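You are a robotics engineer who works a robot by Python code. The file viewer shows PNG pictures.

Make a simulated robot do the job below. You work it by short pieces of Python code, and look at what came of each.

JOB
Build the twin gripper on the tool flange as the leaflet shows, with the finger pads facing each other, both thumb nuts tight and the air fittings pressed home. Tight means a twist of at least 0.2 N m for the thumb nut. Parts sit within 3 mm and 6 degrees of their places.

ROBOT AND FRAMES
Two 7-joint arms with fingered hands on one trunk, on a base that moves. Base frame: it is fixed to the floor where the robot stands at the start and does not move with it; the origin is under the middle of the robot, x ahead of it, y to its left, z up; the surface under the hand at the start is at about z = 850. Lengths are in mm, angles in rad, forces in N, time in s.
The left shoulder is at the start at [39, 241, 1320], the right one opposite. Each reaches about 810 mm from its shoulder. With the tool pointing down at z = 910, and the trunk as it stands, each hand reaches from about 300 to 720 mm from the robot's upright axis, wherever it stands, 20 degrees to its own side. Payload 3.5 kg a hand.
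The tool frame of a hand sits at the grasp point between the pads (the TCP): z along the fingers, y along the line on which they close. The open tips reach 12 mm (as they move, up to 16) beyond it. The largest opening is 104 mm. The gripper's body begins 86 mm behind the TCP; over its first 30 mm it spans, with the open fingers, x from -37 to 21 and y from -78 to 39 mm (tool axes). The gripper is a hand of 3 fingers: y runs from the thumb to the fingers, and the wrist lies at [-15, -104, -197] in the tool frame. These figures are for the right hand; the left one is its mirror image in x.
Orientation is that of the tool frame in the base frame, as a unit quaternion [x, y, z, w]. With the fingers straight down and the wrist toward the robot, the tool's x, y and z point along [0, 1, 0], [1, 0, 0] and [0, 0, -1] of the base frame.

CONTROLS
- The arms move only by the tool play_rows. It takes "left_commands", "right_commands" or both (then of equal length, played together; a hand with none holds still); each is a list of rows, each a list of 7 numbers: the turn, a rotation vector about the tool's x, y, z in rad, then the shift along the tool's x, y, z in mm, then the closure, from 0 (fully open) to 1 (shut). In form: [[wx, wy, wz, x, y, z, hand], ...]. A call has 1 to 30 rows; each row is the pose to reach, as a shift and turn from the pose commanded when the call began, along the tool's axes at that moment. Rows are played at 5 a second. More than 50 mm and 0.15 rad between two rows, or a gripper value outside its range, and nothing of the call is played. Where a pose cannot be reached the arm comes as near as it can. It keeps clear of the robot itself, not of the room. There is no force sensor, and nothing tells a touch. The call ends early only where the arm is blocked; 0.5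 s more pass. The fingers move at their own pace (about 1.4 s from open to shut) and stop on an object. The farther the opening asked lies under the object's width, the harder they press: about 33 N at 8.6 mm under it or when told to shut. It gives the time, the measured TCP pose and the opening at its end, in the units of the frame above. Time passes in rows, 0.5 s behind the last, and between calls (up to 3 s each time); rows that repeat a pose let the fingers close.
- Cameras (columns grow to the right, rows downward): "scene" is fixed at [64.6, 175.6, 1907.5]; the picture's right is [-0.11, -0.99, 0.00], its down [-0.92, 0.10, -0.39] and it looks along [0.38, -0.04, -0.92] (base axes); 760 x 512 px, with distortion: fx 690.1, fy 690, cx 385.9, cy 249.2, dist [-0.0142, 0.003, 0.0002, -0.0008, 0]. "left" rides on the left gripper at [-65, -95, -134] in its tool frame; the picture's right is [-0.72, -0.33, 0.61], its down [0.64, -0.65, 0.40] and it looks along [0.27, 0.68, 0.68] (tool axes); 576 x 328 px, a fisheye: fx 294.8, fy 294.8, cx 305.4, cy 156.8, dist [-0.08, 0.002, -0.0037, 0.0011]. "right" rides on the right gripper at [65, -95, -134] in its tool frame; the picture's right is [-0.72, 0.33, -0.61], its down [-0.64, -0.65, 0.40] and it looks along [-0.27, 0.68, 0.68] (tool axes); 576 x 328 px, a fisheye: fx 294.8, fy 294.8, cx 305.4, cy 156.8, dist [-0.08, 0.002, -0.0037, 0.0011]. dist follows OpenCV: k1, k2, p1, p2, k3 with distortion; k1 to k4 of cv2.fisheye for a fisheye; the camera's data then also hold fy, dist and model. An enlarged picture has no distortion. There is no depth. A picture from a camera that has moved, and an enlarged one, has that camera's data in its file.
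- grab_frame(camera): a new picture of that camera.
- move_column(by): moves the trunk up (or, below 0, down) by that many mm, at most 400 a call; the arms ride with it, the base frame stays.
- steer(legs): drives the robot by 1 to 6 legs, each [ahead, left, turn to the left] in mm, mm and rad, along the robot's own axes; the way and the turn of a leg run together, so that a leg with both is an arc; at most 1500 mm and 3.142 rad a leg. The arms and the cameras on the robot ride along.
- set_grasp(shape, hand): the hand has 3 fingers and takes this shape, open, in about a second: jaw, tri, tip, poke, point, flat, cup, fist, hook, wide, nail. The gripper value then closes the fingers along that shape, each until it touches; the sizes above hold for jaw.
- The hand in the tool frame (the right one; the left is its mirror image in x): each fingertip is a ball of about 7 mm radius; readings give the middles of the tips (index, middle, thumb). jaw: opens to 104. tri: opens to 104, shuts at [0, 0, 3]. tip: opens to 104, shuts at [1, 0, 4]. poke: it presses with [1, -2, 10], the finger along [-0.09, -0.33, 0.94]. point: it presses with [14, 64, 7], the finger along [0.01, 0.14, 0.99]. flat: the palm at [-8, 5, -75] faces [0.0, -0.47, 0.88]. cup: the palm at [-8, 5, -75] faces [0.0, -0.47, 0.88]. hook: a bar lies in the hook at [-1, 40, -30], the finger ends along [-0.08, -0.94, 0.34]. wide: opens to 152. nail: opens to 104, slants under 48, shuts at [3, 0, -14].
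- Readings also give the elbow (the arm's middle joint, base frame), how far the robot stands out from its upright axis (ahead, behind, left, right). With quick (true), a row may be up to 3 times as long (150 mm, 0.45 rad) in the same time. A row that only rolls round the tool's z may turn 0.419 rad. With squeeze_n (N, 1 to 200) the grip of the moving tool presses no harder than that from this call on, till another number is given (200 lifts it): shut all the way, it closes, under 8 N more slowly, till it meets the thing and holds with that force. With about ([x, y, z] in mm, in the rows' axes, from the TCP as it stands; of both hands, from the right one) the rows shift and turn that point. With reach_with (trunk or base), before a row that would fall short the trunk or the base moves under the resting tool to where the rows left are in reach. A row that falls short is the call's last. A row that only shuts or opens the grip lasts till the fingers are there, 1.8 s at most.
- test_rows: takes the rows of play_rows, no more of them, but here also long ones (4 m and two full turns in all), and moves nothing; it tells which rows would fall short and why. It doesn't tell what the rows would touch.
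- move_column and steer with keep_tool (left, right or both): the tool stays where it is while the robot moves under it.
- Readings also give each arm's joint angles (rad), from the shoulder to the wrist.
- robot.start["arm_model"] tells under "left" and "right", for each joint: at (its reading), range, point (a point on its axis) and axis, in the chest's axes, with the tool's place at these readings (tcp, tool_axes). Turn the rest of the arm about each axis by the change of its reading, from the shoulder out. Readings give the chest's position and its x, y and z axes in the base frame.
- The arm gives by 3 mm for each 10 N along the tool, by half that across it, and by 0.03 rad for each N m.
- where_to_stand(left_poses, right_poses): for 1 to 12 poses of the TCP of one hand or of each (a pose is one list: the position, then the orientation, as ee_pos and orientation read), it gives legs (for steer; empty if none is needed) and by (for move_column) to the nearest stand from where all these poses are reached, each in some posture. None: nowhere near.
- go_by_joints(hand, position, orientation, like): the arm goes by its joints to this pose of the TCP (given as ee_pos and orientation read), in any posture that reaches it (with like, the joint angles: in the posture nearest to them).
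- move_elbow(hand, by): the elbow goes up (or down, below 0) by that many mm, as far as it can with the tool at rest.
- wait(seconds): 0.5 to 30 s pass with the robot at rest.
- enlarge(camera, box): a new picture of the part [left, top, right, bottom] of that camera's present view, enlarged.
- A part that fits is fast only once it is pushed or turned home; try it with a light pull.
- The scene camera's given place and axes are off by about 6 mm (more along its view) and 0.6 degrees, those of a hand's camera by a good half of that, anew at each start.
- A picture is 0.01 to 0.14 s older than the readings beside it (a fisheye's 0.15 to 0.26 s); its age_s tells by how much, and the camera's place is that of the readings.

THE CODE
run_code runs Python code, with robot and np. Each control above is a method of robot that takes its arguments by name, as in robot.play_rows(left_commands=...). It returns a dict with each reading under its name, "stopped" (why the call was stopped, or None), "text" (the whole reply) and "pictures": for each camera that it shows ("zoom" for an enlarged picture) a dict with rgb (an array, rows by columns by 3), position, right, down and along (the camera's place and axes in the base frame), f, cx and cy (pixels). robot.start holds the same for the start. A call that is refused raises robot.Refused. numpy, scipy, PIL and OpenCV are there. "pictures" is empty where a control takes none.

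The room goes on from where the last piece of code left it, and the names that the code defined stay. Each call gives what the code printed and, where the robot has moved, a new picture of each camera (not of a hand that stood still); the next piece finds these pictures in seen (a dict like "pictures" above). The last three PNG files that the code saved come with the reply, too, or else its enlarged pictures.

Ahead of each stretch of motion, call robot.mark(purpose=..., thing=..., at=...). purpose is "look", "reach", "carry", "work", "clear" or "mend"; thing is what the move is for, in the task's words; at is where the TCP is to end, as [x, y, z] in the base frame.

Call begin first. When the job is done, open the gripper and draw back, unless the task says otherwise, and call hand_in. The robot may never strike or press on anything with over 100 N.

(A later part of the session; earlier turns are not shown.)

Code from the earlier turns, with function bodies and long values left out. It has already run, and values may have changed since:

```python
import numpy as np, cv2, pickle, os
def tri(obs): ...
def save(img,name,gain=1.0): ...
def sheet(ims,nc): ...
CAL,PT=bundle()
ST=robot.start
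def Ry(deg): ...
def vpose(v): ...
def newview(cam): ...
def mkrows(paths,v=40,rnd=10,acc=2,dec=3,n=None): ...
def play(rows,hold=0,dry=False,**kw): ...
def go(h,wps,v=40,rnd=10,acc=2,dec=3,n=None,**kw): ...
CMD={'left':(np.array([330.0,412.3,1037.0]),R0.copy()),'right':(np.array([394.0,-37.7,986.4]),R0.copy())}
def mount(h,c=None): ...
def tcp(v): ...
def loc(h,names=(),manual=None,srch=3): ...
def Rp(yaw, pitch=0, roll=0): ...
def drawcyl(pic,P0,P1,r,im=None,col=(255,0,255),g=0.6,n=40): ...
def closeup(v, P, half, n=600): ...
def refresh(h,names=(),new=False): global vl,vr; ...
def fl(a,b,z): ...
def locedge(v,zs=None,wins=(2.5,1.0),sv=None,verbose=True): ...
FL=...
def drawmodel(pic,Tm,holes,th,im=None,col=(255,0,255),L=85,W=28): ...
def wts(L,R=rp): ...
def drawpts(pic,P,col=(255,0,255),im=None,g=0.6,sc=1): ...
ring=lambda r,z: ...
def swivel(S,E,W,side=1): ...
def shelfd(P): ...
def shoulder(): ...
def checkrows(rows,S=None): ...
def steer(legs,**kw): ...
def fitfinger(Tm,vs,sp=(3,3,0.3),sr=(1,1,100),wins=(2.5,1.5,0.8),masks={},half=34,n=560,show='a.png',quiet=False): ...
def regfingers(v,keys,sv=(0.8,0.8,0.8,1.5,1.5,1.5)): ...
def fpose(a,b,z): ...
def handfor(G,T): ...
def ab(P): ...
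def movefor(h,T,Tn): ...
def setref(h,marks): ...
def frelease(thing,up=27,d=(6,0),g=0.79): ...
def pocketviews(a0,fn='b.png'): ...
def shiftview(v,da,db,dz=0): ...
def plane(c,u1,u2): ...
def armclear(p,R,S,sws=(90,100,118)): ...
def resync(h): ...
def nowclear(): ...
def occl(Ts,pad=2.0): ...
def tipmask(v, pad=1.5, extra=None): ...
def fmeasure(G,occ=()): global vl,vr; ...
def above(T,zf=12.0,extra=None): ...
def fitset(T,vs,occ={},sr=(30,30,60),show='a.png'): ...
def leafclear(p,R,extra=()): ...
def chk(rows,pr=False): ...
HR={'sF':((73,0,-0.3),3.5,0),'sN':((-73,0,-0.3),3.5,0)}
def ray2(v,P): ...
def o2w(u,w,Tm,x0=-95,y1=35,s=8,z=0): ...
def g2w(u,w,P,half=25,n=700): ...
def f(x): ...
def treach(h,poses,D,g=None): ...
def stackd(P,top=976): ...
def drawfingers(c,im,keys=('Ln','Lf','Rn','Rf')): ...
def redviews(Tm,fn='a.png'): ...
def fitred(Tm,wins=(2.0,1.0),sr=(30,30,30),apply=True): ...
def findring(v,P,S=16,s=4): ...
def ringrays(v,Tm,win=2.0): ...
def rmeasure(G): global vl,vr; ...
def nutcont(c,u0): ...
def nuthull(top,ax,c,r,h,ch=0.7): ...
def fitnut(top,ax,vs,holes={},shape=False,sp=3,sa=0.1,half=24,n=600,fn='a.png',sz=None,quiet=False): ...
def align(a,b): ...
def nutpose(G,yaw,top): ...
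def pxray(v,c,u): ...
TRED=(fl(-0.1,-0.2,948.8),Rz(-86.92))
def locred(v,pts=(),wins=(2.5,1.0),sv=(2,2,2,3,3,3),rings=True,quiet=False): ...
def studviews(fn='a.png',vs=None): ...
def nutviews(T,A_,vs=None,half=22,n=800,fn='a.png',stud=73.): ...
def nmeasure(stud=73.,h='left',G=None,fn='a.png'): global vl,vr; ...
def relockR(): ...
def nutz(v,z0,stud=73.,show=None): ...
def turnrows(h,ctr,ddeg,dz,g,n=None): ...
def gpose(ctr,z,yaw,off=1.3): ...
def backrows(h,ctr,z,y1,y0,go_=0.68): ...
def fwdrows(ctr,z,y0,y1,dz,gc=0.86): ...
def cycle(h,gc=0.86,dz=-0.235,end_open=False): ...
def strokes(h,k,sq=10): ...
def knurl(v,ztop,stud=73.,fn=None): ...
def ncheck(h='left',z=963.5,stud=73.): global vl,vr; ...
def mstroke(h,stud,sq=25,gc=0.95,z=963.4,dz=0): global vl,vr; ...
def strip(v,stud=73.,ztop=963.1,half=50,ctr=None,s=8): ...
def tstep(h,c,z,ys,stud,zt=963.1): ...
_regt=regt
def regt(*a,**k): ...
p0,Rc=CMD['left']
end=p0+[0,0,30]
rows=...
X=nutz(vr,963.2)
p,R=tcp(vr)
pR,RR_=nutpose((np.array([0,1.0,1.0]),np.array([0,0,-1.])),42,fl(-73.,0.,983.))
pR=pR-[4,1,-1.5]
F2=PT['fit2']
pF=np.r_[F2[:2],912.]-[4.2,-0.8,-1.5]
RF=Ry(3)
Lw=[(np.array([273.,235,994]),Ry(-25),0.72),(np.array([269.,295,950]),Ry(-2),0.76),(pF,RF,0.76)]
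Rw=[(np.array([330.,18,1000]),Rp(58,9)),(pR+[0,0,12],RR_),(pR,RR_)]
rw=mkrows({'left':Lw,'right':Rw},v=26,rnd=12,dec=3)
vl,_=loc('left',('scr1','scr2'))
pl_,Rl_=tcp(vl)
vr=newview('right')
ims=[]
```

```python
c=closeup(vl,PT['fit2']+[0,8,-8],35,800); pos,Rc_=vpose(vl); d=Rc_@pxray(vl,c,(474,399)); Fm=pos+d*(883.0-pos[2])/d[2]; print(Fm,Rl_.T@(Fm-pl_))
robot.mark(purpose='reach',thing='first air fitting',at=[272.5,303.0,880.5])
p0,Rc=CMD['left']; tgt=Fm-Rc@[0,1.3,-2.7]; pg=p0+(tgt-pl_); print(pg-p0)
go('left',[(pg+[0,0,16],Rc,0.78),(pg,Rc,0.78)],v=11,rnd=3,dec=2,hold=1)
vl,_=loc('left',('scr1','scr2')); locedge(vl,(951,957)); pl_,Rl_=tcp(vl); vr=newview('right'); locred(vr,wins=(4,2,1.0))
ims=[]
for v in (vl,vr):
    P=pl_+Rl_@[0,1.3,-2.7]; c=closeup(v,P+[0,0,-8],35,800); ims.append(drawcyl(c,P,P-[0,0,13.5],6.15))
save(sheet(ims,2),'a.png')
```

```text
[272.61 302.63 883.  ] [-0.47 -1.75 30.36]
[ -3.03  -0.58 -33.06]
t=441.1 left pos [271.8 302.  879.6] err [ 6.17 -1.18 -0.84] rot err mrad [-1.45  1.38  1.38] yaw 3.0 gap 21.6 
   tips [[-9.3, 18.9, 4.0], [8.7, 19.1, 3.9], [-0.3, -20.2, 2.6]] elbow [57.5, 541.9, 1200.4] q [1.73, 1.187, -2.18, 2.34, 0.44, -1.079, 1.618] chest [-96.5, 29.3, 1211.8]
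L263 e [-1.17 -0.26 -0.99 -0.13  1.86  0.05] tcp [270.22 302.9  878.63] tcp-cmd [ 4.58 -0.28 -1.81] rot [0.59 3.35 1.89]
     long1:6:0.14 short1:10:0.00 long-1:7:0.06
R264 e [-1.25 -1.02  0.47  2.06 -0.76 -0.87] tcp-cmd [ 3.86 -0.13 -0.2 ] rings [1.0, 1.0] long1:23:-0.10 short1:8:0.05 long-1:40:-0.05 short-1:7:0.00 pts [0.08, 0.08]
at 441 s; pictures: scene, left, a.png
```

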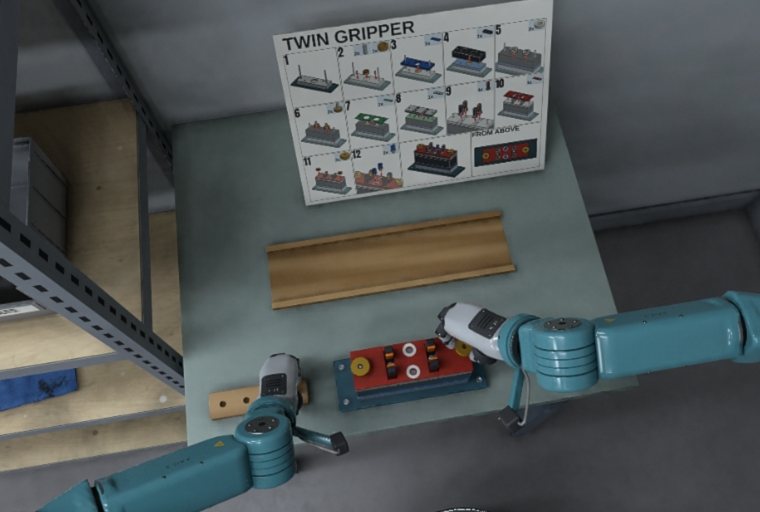

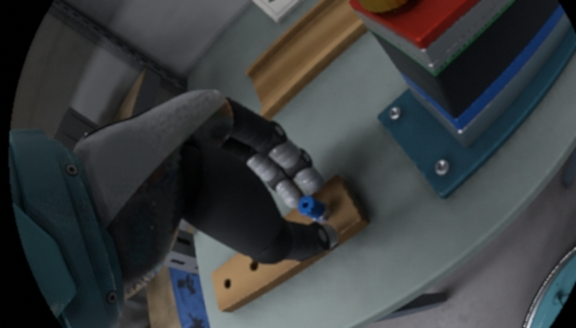

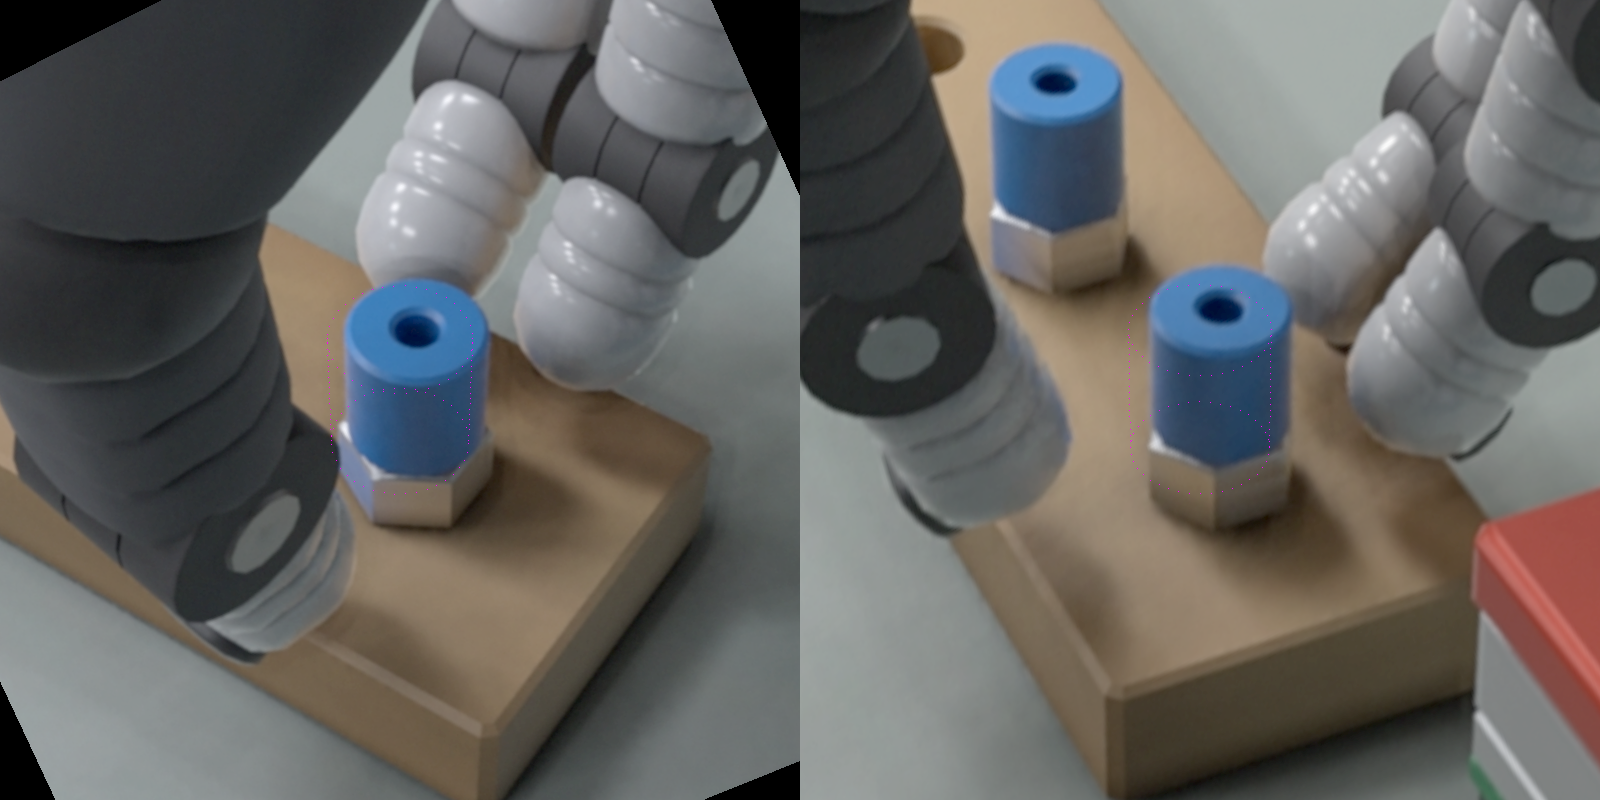

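```python
P=pl_+Rl_@[0,1.3,-2.7]; c1=closeup(vl,P+[0,0,-8],35,800); c2=closeup(vr,P+[0,0,-8],35,800)
X,res=tri([((415,328),c1),((419.5,309),c2)]); print(X,res,Rl_.T@(X-pl_))
pos,Rc_=vpose(vl); d=Rc_@pxray(vl,c1,(415,328)); Fm=pos+d*(883.0-pos[2])/d[2]; print(Fm,Rl_.T@(Fm-pl_))
pos,Rc_=vpose(vr); d=Rc_@pxray(vr,c2,(254,81)); print('fit1',pos+d*(X[2]-pos[2])/d[2]); d=Rc_@pxray(vr,c2,(419.5,309)); print('fit2',pos+d*(X[2]-pos[2])/d[2])
```

```text
[272.63 302.1  883.2 ] [0.67 0.67] [-0.92  2.35 -4.58]
[271.99 301.75 883.  ] [-1.24  1.7  -4.38]
fit1 [271.44 339.06 883.2 ]
fit2 [273.28 302.83 883.2 ]
at 441 s; pictures: none, as the robot has not moved
```

```python
p0,Rc=CMD['left']; pg=p0+[0.4,-1.0,1.0]
play({'left':[(pg,Rc,0.82),(pg,Rc,0.86),(pg,Rc,1.0)]},squeeze_n=7)
robot.mark(purpose='carry',thing='first air fitting',at=[360.0,278.0,983.0])
play({'left':[(pg+[0,0,dz],Rc,1.0) for dz in (2,6,12,19,26)]},hold=0)
vl,_=loc('left',('scr1','scr2')); locedge(vl,(951,957)); pl_,Rl_=tcp(vl); vr=newview('right'); locred(vr,wins=(4,2,1.0))
ims=[]
for v in (vl,vr):
    P=pl_+Rl_@[0,1.3,-2.7]; c=closeup(v,P+[0,0,-15],35,800); ims.append(drawcyl(c,P,P-[0,0,13.5],6.15))
save(sheet(ims,2),'a.png')
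```

```text
t=443.4 left pos [271.3 301.9 882.1] err [ 5.27 -0.28  0.66] rot err mrad [-1.38 -1.45  1.38] yaw 3.0 gap 3.1 
   tips [[-10.0, 8.8, 4.1], [7.7, 10.3, 5.2], [0.1, -9.7, 3.3]] elbow [58.9, 538.9, 1199.4] q [1.731, 1.185, -2.178, 2.342, 0.443, -1.084, 1.618] chest [-96.5, 29.4, 1211.8]
t=444.8 left pos [270.3 301.6 907.6] err [ 4.27 -0.58  0.16] rot err mrad [-1.38 -1.45  1.38] yaw 3.0 gap 2.7 
   tips [[-7.5, 8.5, 4.3], [7.7, 10.3, 5.2], [-1.1, -10.1, 2.9]] elbow [50.4, 544.0, 1208.8] q [1.792, 1.222, -2.143, 2.388, 0.536, -1.115, 1.555] chest [-96.5, 29.3, 1211.8]
L265 e [-0.55  0.78 -1.53 -3.06  2.55  1.75] tcp [269.78 302.3  904.44] tcp-cmd [ 3.75  0.12 -3.  ] rot [-3.45  2.95  1.86]
     long1:7:0.74 short1:10:-0.10 long-1:7:0.09 stud1:6:0.63 stud1:6:0.12
R266 e [-1.31 -1.08  0.53  2.4  -0.62 -0.77] tcp-cmd [ 3.77 -0.11 -0.17] rings [1.0, 1.0] long1:23:-0.10 short1:8:0.05 long-1:40:-0.05 short-1:7:-0.05 pts [0.09, 0.09]
at 445 s; pictures: scene, left, a.png
```

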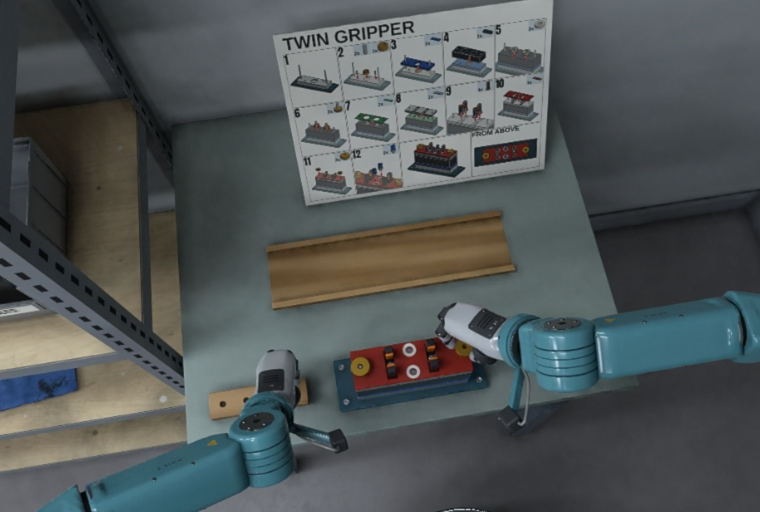

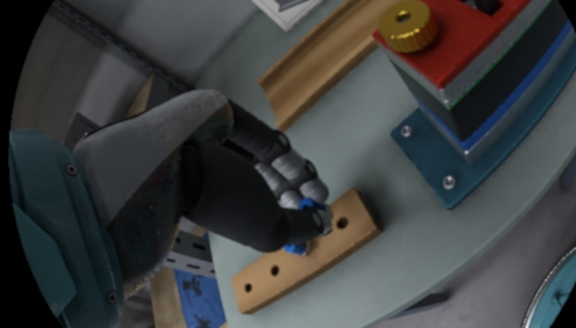

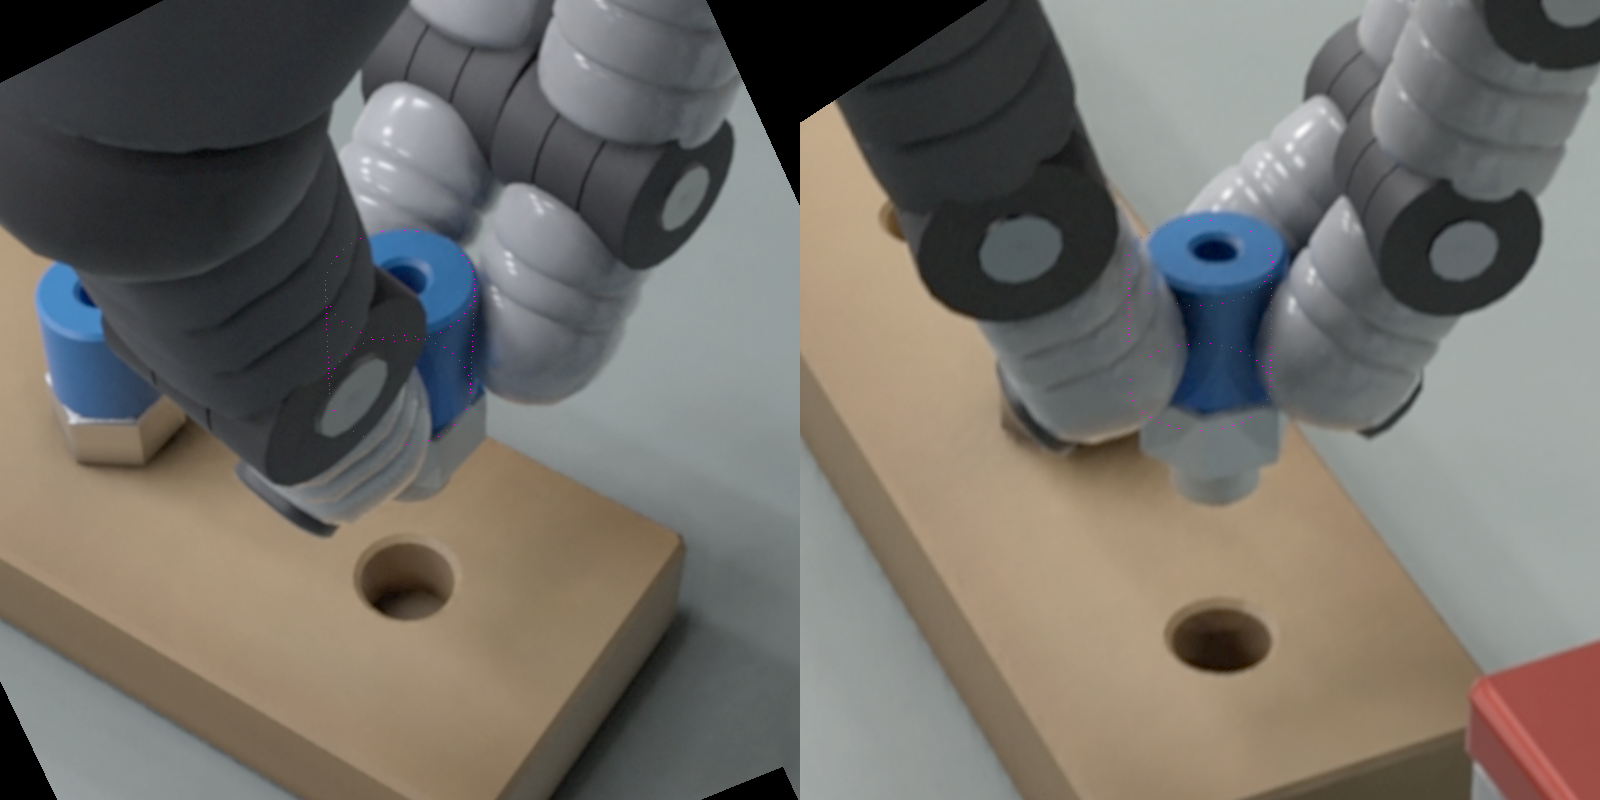

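```python
Rv=Rp(-74,22); cam=fl(275.,0.,1072.); pv_=cam-Rv@mount('left')[0]-[4,-0.7,-1.5]; print(pv_)
rw=mkrows({'left':[(np.array([280.,300,945]),Rp(-12,5)),(pv_,Rv)]},v=35,rnd=15); print(chk(rw['left']))
assert chk(rw['left'])[3]>20
r=play(rw,hold=1); nowclear()
vl,_=loc('left',('scr1','scr2')); vr=newview('right'); locred(vr,wins=(4,2,1.0))
ims=[]
for v,P,hf in ((vl,fl(-73.,0,965.),25),(vl,fl(73.,0,958.),25),(vr,fl(-73.,0,968.),25)):
    c=closeup(v,P,hf,640); im=drawmodel(c,TRED,HR,6); a_=np.sign(ab(P)[0])*73
    im=drawcyl(c,fl(a_,0,960.),fl(a_,0,948.6),2.92,im,(0,255,0)); ims.append(drawfingers(c,im))
save(sheet(ims,3),'a.png')
```

```text
[367.33 278.16 985.87]
(15, np.float64(261.0), np.float64(454.0), np.float64(-0.0), np.float64(252.0))
Traceback (most recent call last):
  File "code284", line 3, in <module>
    assert chk(rw['left'])[3]>20
           ^^^^^^^^^^^^^^^^^^^^^
AssertionError
at 445 s; pictures: none, as the robot has not moved
```

```python
S_=shoulder()
for a_,zc in ((235,1072),(240,1085),(250,1090),(260,1100)):
    for yw,pt in ((-74,22),(-64,22),(-64,15),(-55,15),(-55,22)):
        Rv=Rp(yw,pt); cam=fl(float(a_),0.,float(zc)); p=cam-Rv@mount('left')[0]; Rc_=Rv@mount('left')[1]; q=Rc_.T@(fl(-73.,0,975.)-cam); th=np.arccos(q[2]/np.linalg.norm(q)); u=294.8*th*(1-0.08*th*th)*q[:2]/np.linalg.norm(q[:2])+[305,157]
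        print(a_,zc,yw,pt,p.round(),armclear(p,Rv,S_)[1],u.round())
```

```text
235 1072 -74 22 [373. 238. 984.] [40. 40. 40.] [394.  46.]
235 1072 -64 22 [393. 257. 984.] [29. 29. 29.] [432.  20.]
235 1072 -64 15 [387. 268. 968.] [35. 35. 35.] [408.  -6.]
235 1072 -55 15 [400. 287. 968.] [27. 27. 27.] [443. -24.]
235 1072 -55 22 [407. 278. 984.] [23. 23. 23.] [465.   0.]
240 1085 -74 22 [373. 243. 997.] [35. 35. 35.] [400.  53.]
240 1085 -64 22 [392. 262. 997.] [24. 24. 24.] [437.  28.]
240 1085 -64 15 [387. 273. 981.] [30. 30. 30.] [414.   2.]
240 1085 -55 15 [400. 292. 981.] [22. 22. 22.] [449. -16.]
240 1085 -55 22 [406. 283. 997.] [18. 18. 18.] [471.   9.]
250 1090 -74 22 [ 373.  252. 1002.] [25. 25. 25.] [401.  54.]
250 1090 -64 22 [ 392.  272. 1002.] [15. 15. 15.] [438.  29.]
250 1090 -64 15 [387. 283. 986.] [20. 20. 20.] [415.   3.]
250 1090 -55 15 [399. 302. 986.] [13. 13. 13.] [449. -14.]
250 1090 -55 22 [ 406.  293. 1002.] [9. 9. 9.] [472.  10.]
260 1100 -74 22 [ 372.  262. 1012.] [15. 15. 15.] [404.  58.]
260 1100 -64 22 [ 391.  282. 1012.] [5. 5. 5.] [441.  33.]
260 1100 -64 15 [386. 293. 996.] [11. 11. 11.] [418.   8.]
260 1100 -55 15 [398. 312. 996.] [3. 3. 3.] [452. -10.]
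260 1100 -55 22 [ 405.  303. 1012.] [-1. -1. -1.] [474.  14.]
at 445 s; pictures: none, as the robot has not moved
```

```python
Rv=Rp(-74,22); cam=fl(238.,0.,1068.); pv_=cam-Rv@mount('left')[0]-[4,-0.7,-1.5]; print(pv_)
rw=mkrows({'left':[(np.array([285.,298,945]),Rp(-12,5)),(pv_,Rv)]},v=35,rnd=15); print(chk(rw['left']))
print([round(stackd(a+np.array([[0,32,11],[0,-32,11],[-17,28,11],[17,28,11],[0,0,24],[-20,40,-30]])@Ra.T,965)) for a,Ra,_ in rw['left']])
assert chk(rw['left'])[3]>25
robot.mark(purpose='carry',thing='first air fitting',at=list(map(float,pv_)))
r=play(rw,hold=1); nowclear()
vl,_=loc('left',('scr1','scr2')); vr=newview('right'); locred(vr,wins=(4,2,1.0))
ims=[]
for v,P,hf in ((vl,fl(-73.,0,965.),25),(vl,fl(73.,0,958.),25),(vr,fl(-73.,0,968.),25)):
    c=closeup(v,P,hf,640); im=drawmodel(c,TRED,HR,6); a_=np.sign(ab(P)[0])*73
    im=drawcyl(c,fl(a_,0,960.),fl(a_,0,948.6),2.92,im,(0,255,0)); ims.append(drawfingers(c,im))
save(sheet(ims,3),'a.png')
```

```text
[369.33 241.22 981.87]
(15, np.float64(262.0), np.float64(444.0), np.float64(37.0), np.float64(250.0))
[75, 71, 66, 62, 56, 50, 46, 43, 42, 43, 46, 50, 54, 57, 58]
t=448.5 left pos [374.1 239.9 981.8] err [ 4.77 -1.32 -0.07] rot err mrad [ 0.8  -6.57  2.07] yaw -74.0 gap 0.0 
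   tips [[-8.4, 4.0, 3.8], [9.1, 2.6, 4.5], [0.1, -4.4, 3.8]] elbow [92.2, 518.8, 1186.1] q [1.567, 1.07, -1.681, 1.585, 2.52, -0.766, -1.318] chest [-98.2, 29.2, 1212.6]
swivel 97 clear (np.float64(448.41747287517876), array([38.]))
R268 e [-1.23 -1.02  0.46  2.14 -0.6  -0.8 ] tcp-cmd [ 3.85 -0.08 -0.24] rings [1.0, 1.0] long1:23:-0.10 short1:8:0.05 long-1:40:-0.05 short-1:7:-0.05 pts [0.08, 0.08]
at 462 s; pictures: scene, right, left, a.png
```

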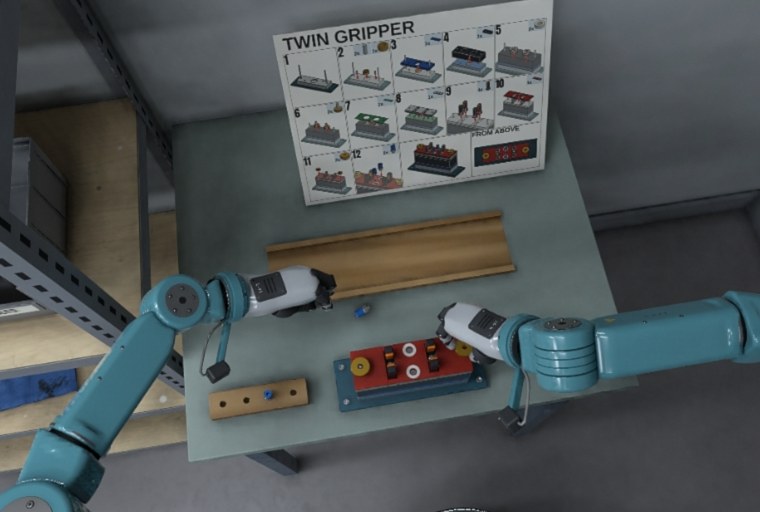

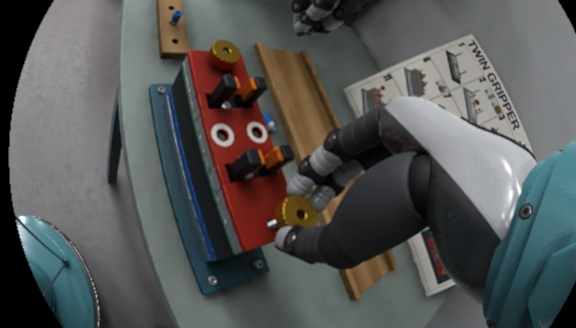

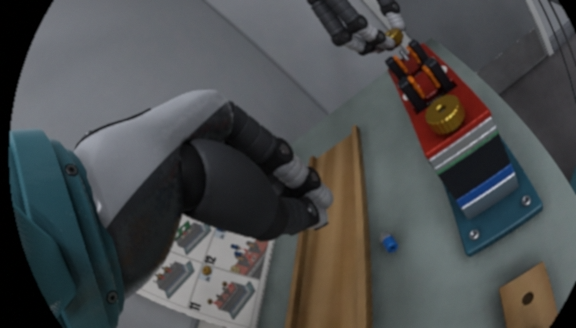

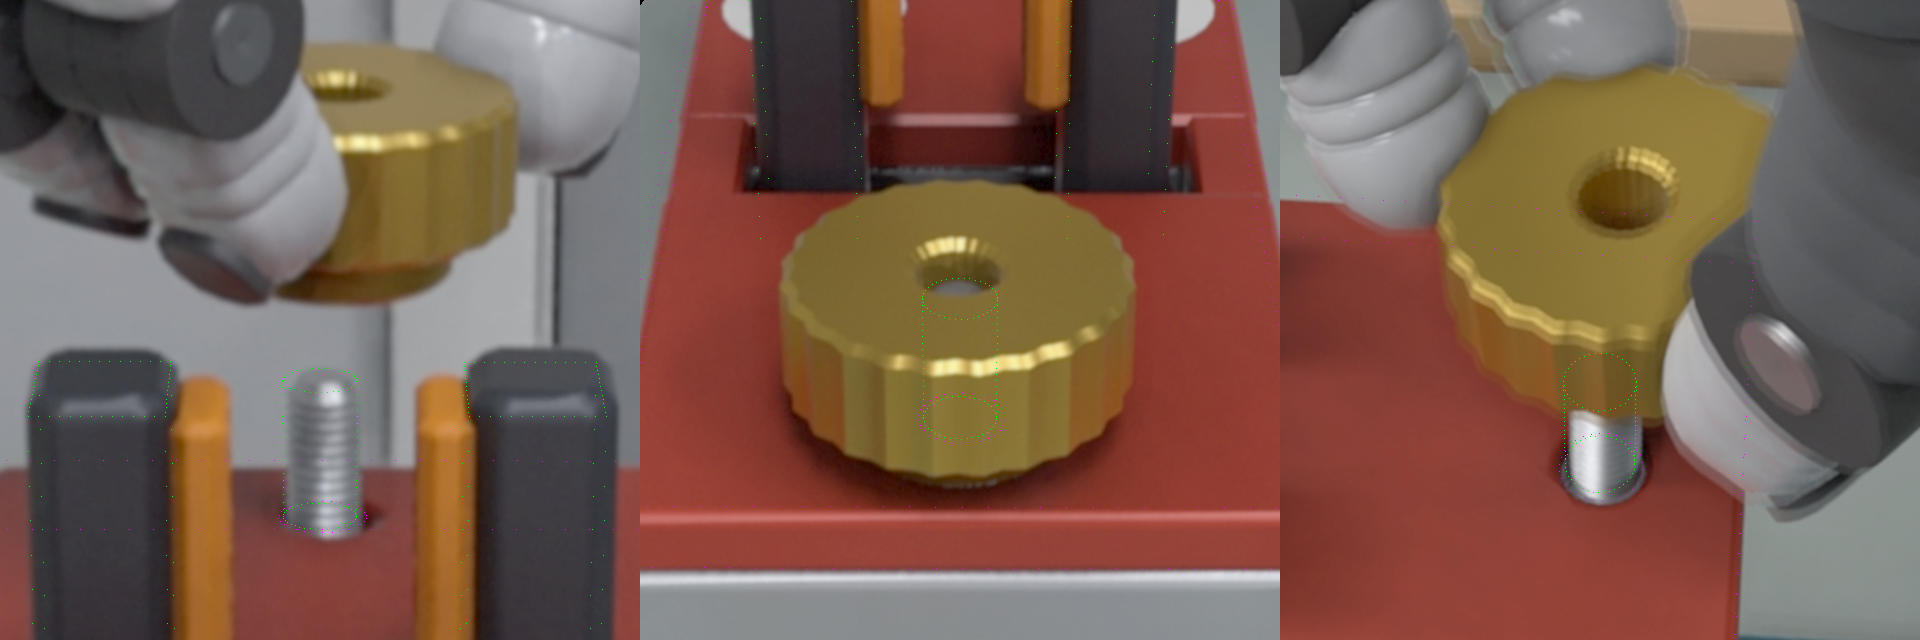

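```python
vl,_=loc('left',('scr1','scr2')); locred(vl,wins=(2.5,1.0),rings=False); vr=newview('right'); locred(vr,wins=(4,2,1.0))
c1=closeup(vl,fl(-73.,0,968.),25,800); c2=closeup(vr,fl(-73.,0,972.),25,800)
save(sheet([drawfingers(c,drawcyl(c,fl(-73.,0,960.),fl(-73.,0,948.6),2.92,None,(0,255,0))) for c in (c1,c2)],2),'a.png')
z_=robot.enlarge(camera='scene',box=[333,292,393,332]); save(z_['pictures']['zoom']['rgb'],'b.png',1.4)
save(closeup(vl,np.array([385.,175,856]),45,700)['rgb'],'c.png',1.5)
```

```text
L269 e [ 0.07 -0.08  1.88  5.    0.99  2.39] tcp-cmd [4.82 0.14 0.08] rings [] long1:40:-0.10 short1:4:0.03 long-1:40:-0.05 short-1:16:0.13 pts [0.39, 0.16]
R270 e [-1.22 -1.03  0.45  2.28 -0.5  -0.87] tcp-cmd [ 3.85 -0.08 -0.26] rings [1.0, 1.0] long1:22:-0.05 short1:8:0.05 long-1:40:-0.05 short-1:7:-0.05 pts [0.07, 0.08]
at 480 s; pictures: a.png, b.png, c.png
```

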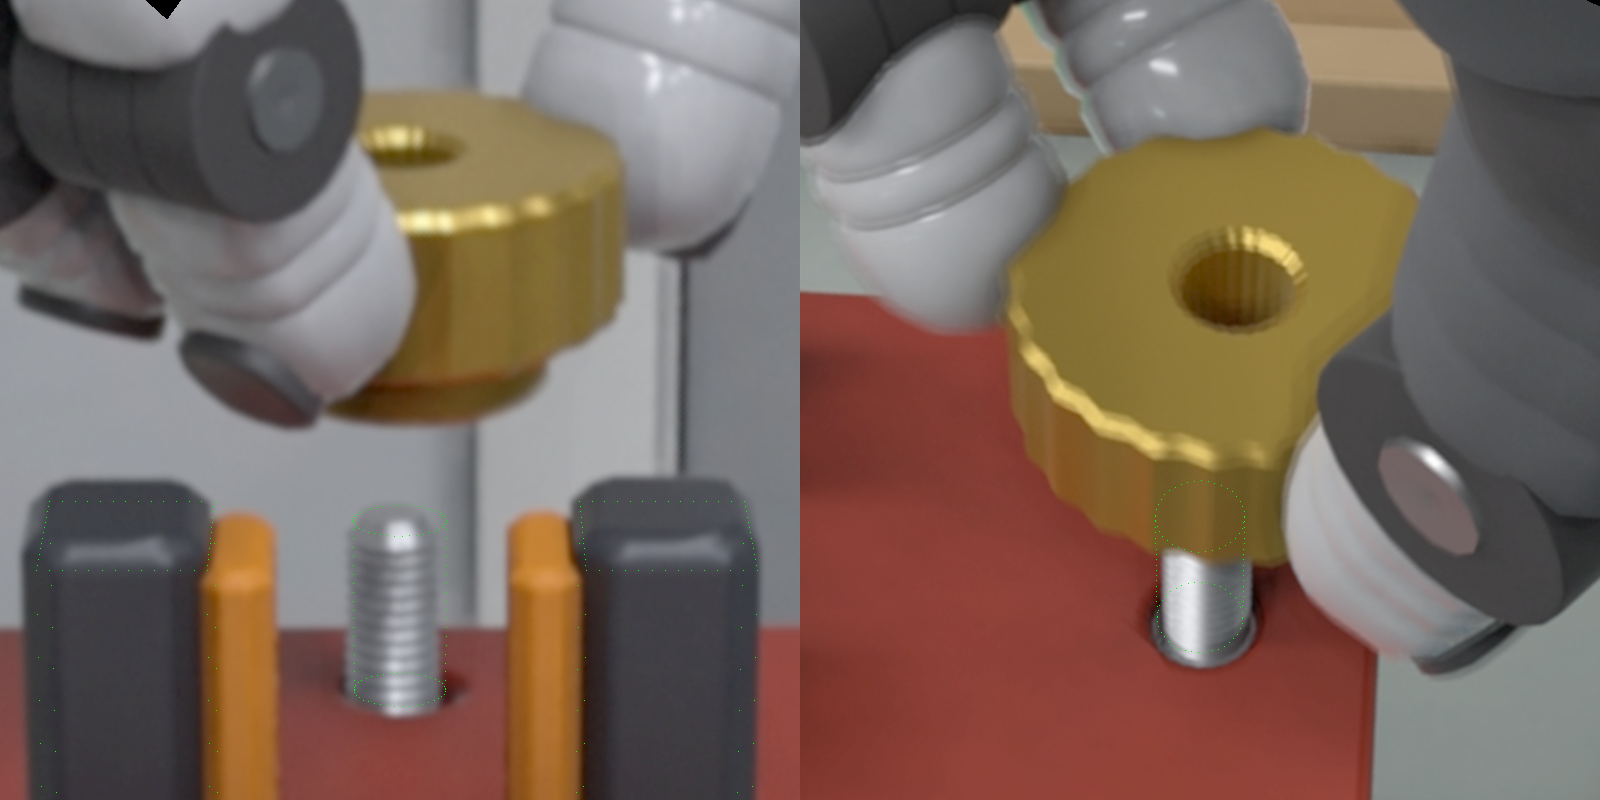

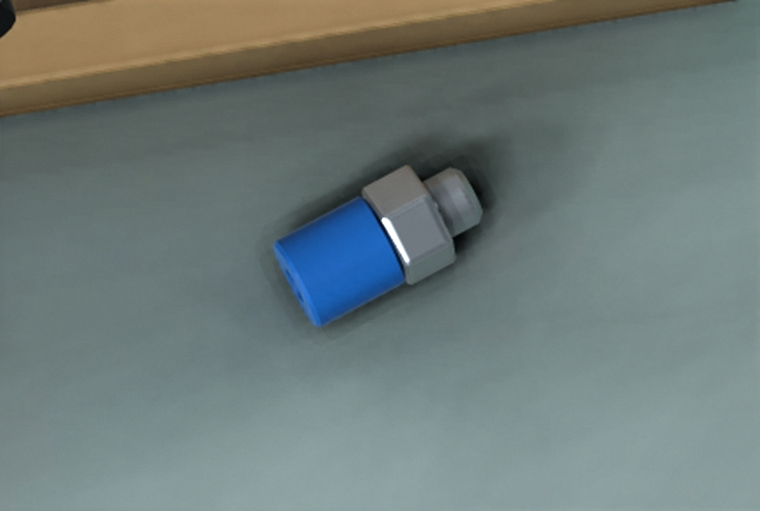

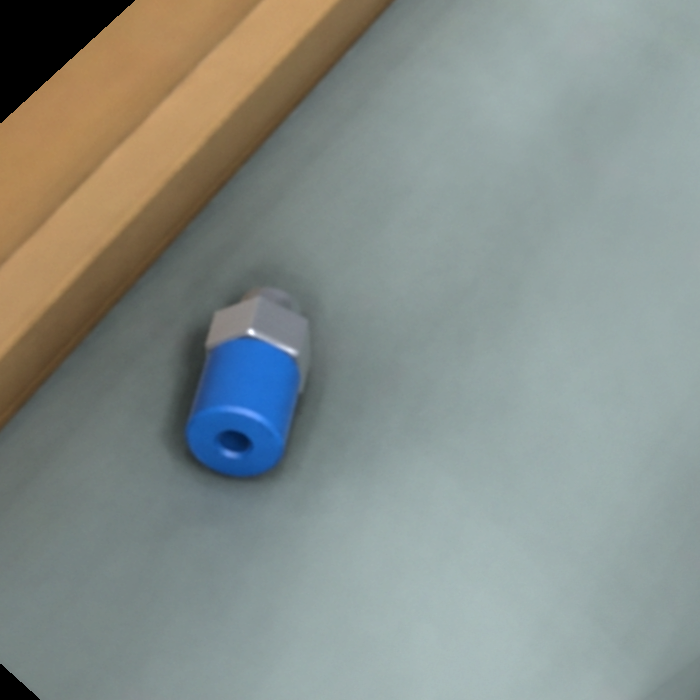

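```python
X,res=tri([((405,145),c1),((440,281),c2)]); p,R=tcp(vr); print(ab(X),res,R.T@(X-p))
Xs,res=tri([((396,690),c1),((404,620),c2)]); print('stud base',ab(Xs),res)
nutviews(X,np.array([0,0,1.]),vs=(vl,vr),stud=-73.)
```

```text
[-75.42  -0.33 983.83] [0.03 0.03] [-0.97  0.06  1.42]
stud base [-73.31   0.14 948.36] [0.15 0.15]
at 480 s; pictures: a.png
```

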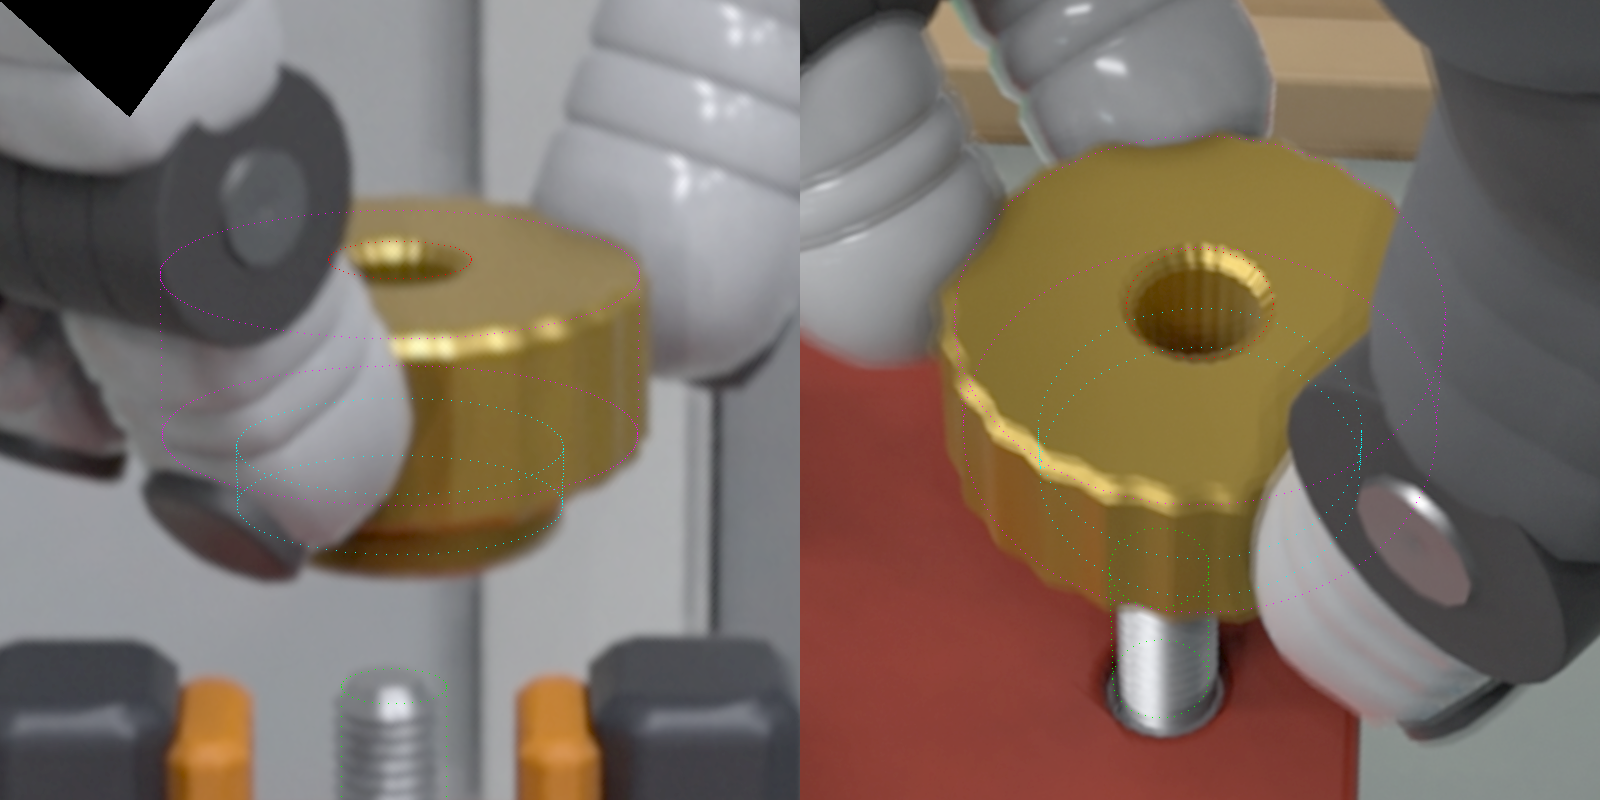

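```python
A_=np.array([0,0,1.])+0.044*FL['u']; A_/=np.linalg.norm(A_); dR=align(A_,[0,0,1.])
Tn=fl(-73.3,0.1,977.5); pn=CMD['right'][0]+(Tn+dR@(p-X)-p); Rn_=dR@CMD['right'][1]; print(pn-CMD['right'][0])
GNR=(R.T@(X-p),R.T@A_)
robot.mark(purpose='carry',thing='second thumb nut',at=[286.4,48.9,969.0])
rw=mkrows({'right':[(pn,Rn_)]},n=3); pl0,Rl0=CMD['left']; rw['left']=[(pl0,Rl0,0.75)]*len(rw['right'])
play(rw,hold=1)
vl,_=loc('left',('scr1','scr2')); locred(vl,wins=(2.5,1.0),rings=False); vr=newview('right'); locred(vr,wins=(4,2,1.0))
p,R=tcp(vr); X=p+R@GNR[0]; print(ab(X))
nutviews(X,np.array([0,0,1.]),vs=(vl,vr),stud=-73.)
```

```text
[ 0.32  2.07 -6.29]
t=481.8 right pos [286.5  49.7 978.2] err [ 4.58  0.39 -1.01] rot err mrad [-2.68 -3.2  -0.99] yaw 42.0 gap 19.9 
   tips [[9.1, 17.1, 4.4], [-9.2, 16.3, 3.4], [0.8, -19.1, 3.2]] elbow [205.4, -318.3, 1167.9] q [1.534, 0.456, -1.545, 2.073, 0.894, -1.169, 0.993] chest [-98.2, 29.2, 1212.6]
t=481.8 left pos [374.1 240.  981.8] err [ 4.77 -1.22 -0.07] rot err mrad [ 0.75 -6.19  4.01] yaw -74.0 gap 25.9 
   tips [[-8.6, 20.3, 4.4], [8.2, 19.7, 4.3], [0.0, -20.6, 3.6]] elbow [93.3, 520.3, 1186.6] q [1.567, 1.07, -1.681, 1.587, 2.52, -0.766, -1.316] chest [-98.2, 29.2, 1212.6]
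L271 e [ 0.04 -0.08  1.88  4.92  1.05  2.47] tcp-cmd [4.8  0.14 0.08] rings [] long1:40:-0.10 short1:4:0.05 long-1:40:-0.05 short-1:16:0.13 pts [0.38, 0.17]
R272 e [-0.29 -0.44  0.34  2.11 -0.53 -0.6 ] tcp-cmd [ 4.18  0.23 -1.42] rings [1.0, 1.0] long1:21:-0.10 short1:5:0.10 long-1:40:-0.05 short-1:7:-0.05 pts [0.04, 0.11]
[-73.02   0.44 976.34]
at 482 s; pictures: scene, right, left, a.png
```

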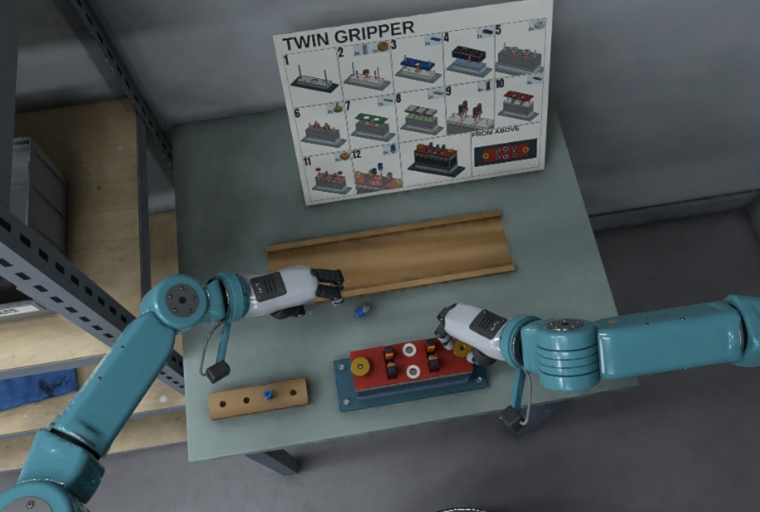

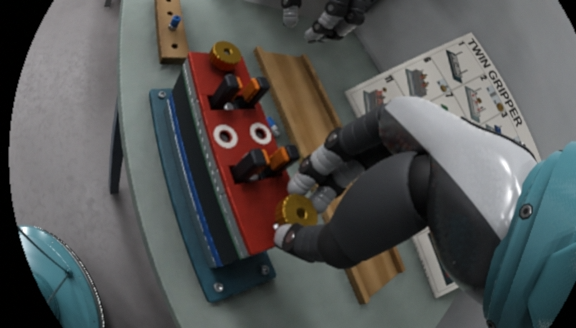

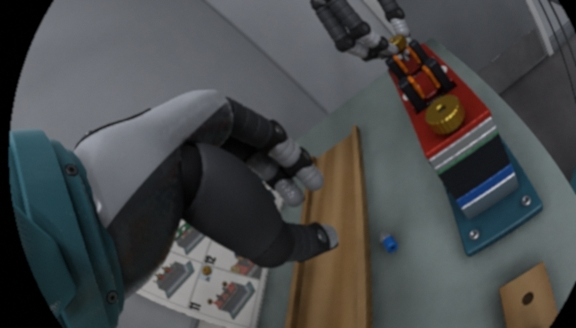

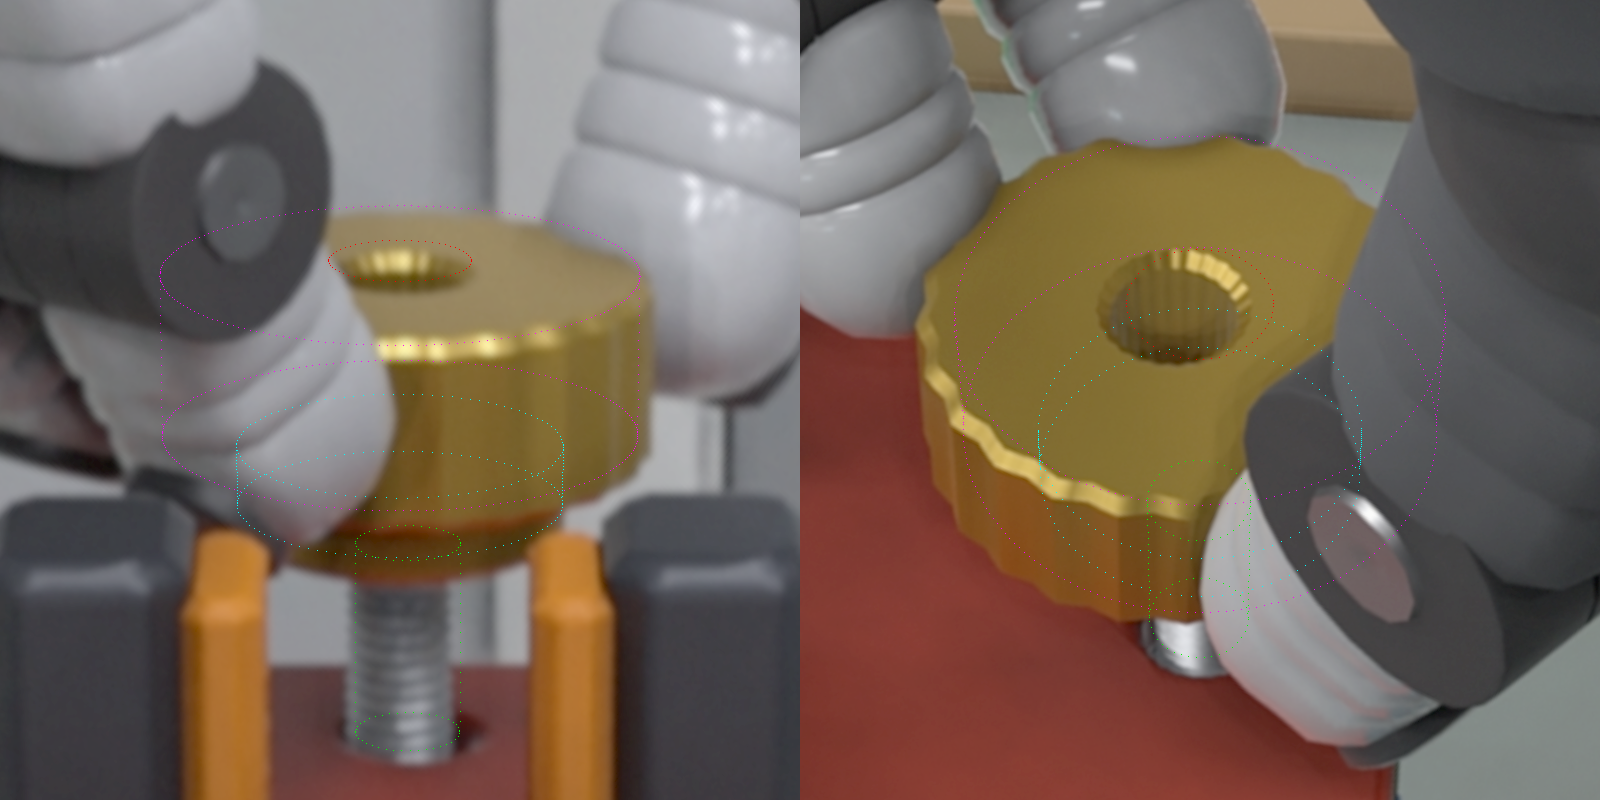

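```python
c1=closeup(vl,X-[0,0,8],22,800); c2=closeup(vr,X-[0,0,8],22,800)
X2,res=tri([((402,271),c1),((375,307),c2)]); print(ab(X2),res,R.T@(X2-p))
Xs,res=tri([((402,738),c1),((397,622),c2)]); print('stud base',ab(Xs),res)
```

```text
[-71.7    0.3  976.12] [0.04 0.04] [0.14 0.77 1.69]
stud base [-72.91   0.19 948.34] [0.17 0.17]
at 482 s; pictures: none, as the robot has not moved
```

```python
GNR=(R.T@(X2-p),GNR[1])
p0,Rc=CMD['right']; d=-1.0*FL['u']-0.1*FL['w']
play({'right':[(p0+d+[0,0,-dz],Rc,0.86) for dz in (0.7,3,5.5,8,10.3)]},hold=1)
REFL=vl; MK_L=[fl(73.,0,963.),PT['scr1'],PT['scr2'],fl(30.,-14.,975.),fl(30.,14.,975.),fl(85.,28.,948.5),fl(85.,-28.,948.5),fl(-30.,-12.,953.),fl(-30.,12.,953.)]
def relockL():
    v=refresh('left')
    regt(v,REFL,MK_L,sv=(1,1,1,5,5,5)); regt(v,REFL,MK_L,sv=(1,1,1,5,5,5)); return v
vl=refresh('left'); _regt(vl,REFL,MK_L,sv=(1,1,1,5,5,5))
vr=newview('right'); locred(vr,wins=(4,2,1.0)); p,R=tcp(vr); X=p+R@GNR[0]; print(ab(X))
nutviews(fl(-73.,0,967.),np.array([0,0,1.]),vs=(vl,vr),stud=-73.,half=30)
```

```text
t=483.2 right pos [285.5  48.5 968.8] err [ 3.62  0.19 -0.11] rot err mrad [-2.68 -3.2  -0.99] yaw 42.0 gap 20.4 
   tips [[9.1, 17.1, 4.4], [-9.2, 16.3, 3.4], [-0.3, -17.6, 2.4]] elbow [199.1, -324.0, 1161.2] q [1.513, 0.459, -1.555, 2.072, 0.869, -1.157, 0.993] chest [-98.3, 29.2, 1212.6]
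L273 marks [0.97, 0.98, 0.58, 0.96, 0.98, 0.99, 0.98, 0.98, 0.96] shift [ 0.07 -0.1  -0.02  0.46 -0.02 -0.05] rms 0.13
R274 e [ 1.   -0.69  0.55  1.06 -0.67 -1.41] tcp-cmd [ 4.53 -0.02 -0.08] rings [1.0, 1.0] long1:22:-0.07 short1:5:0.05 long-1:40:-0.02 short-1:7:-0.05 pts [0.04, 0.07]
[-72.96   0.54 967.17]
at 483 s; pictures: scene, right, a.png
```

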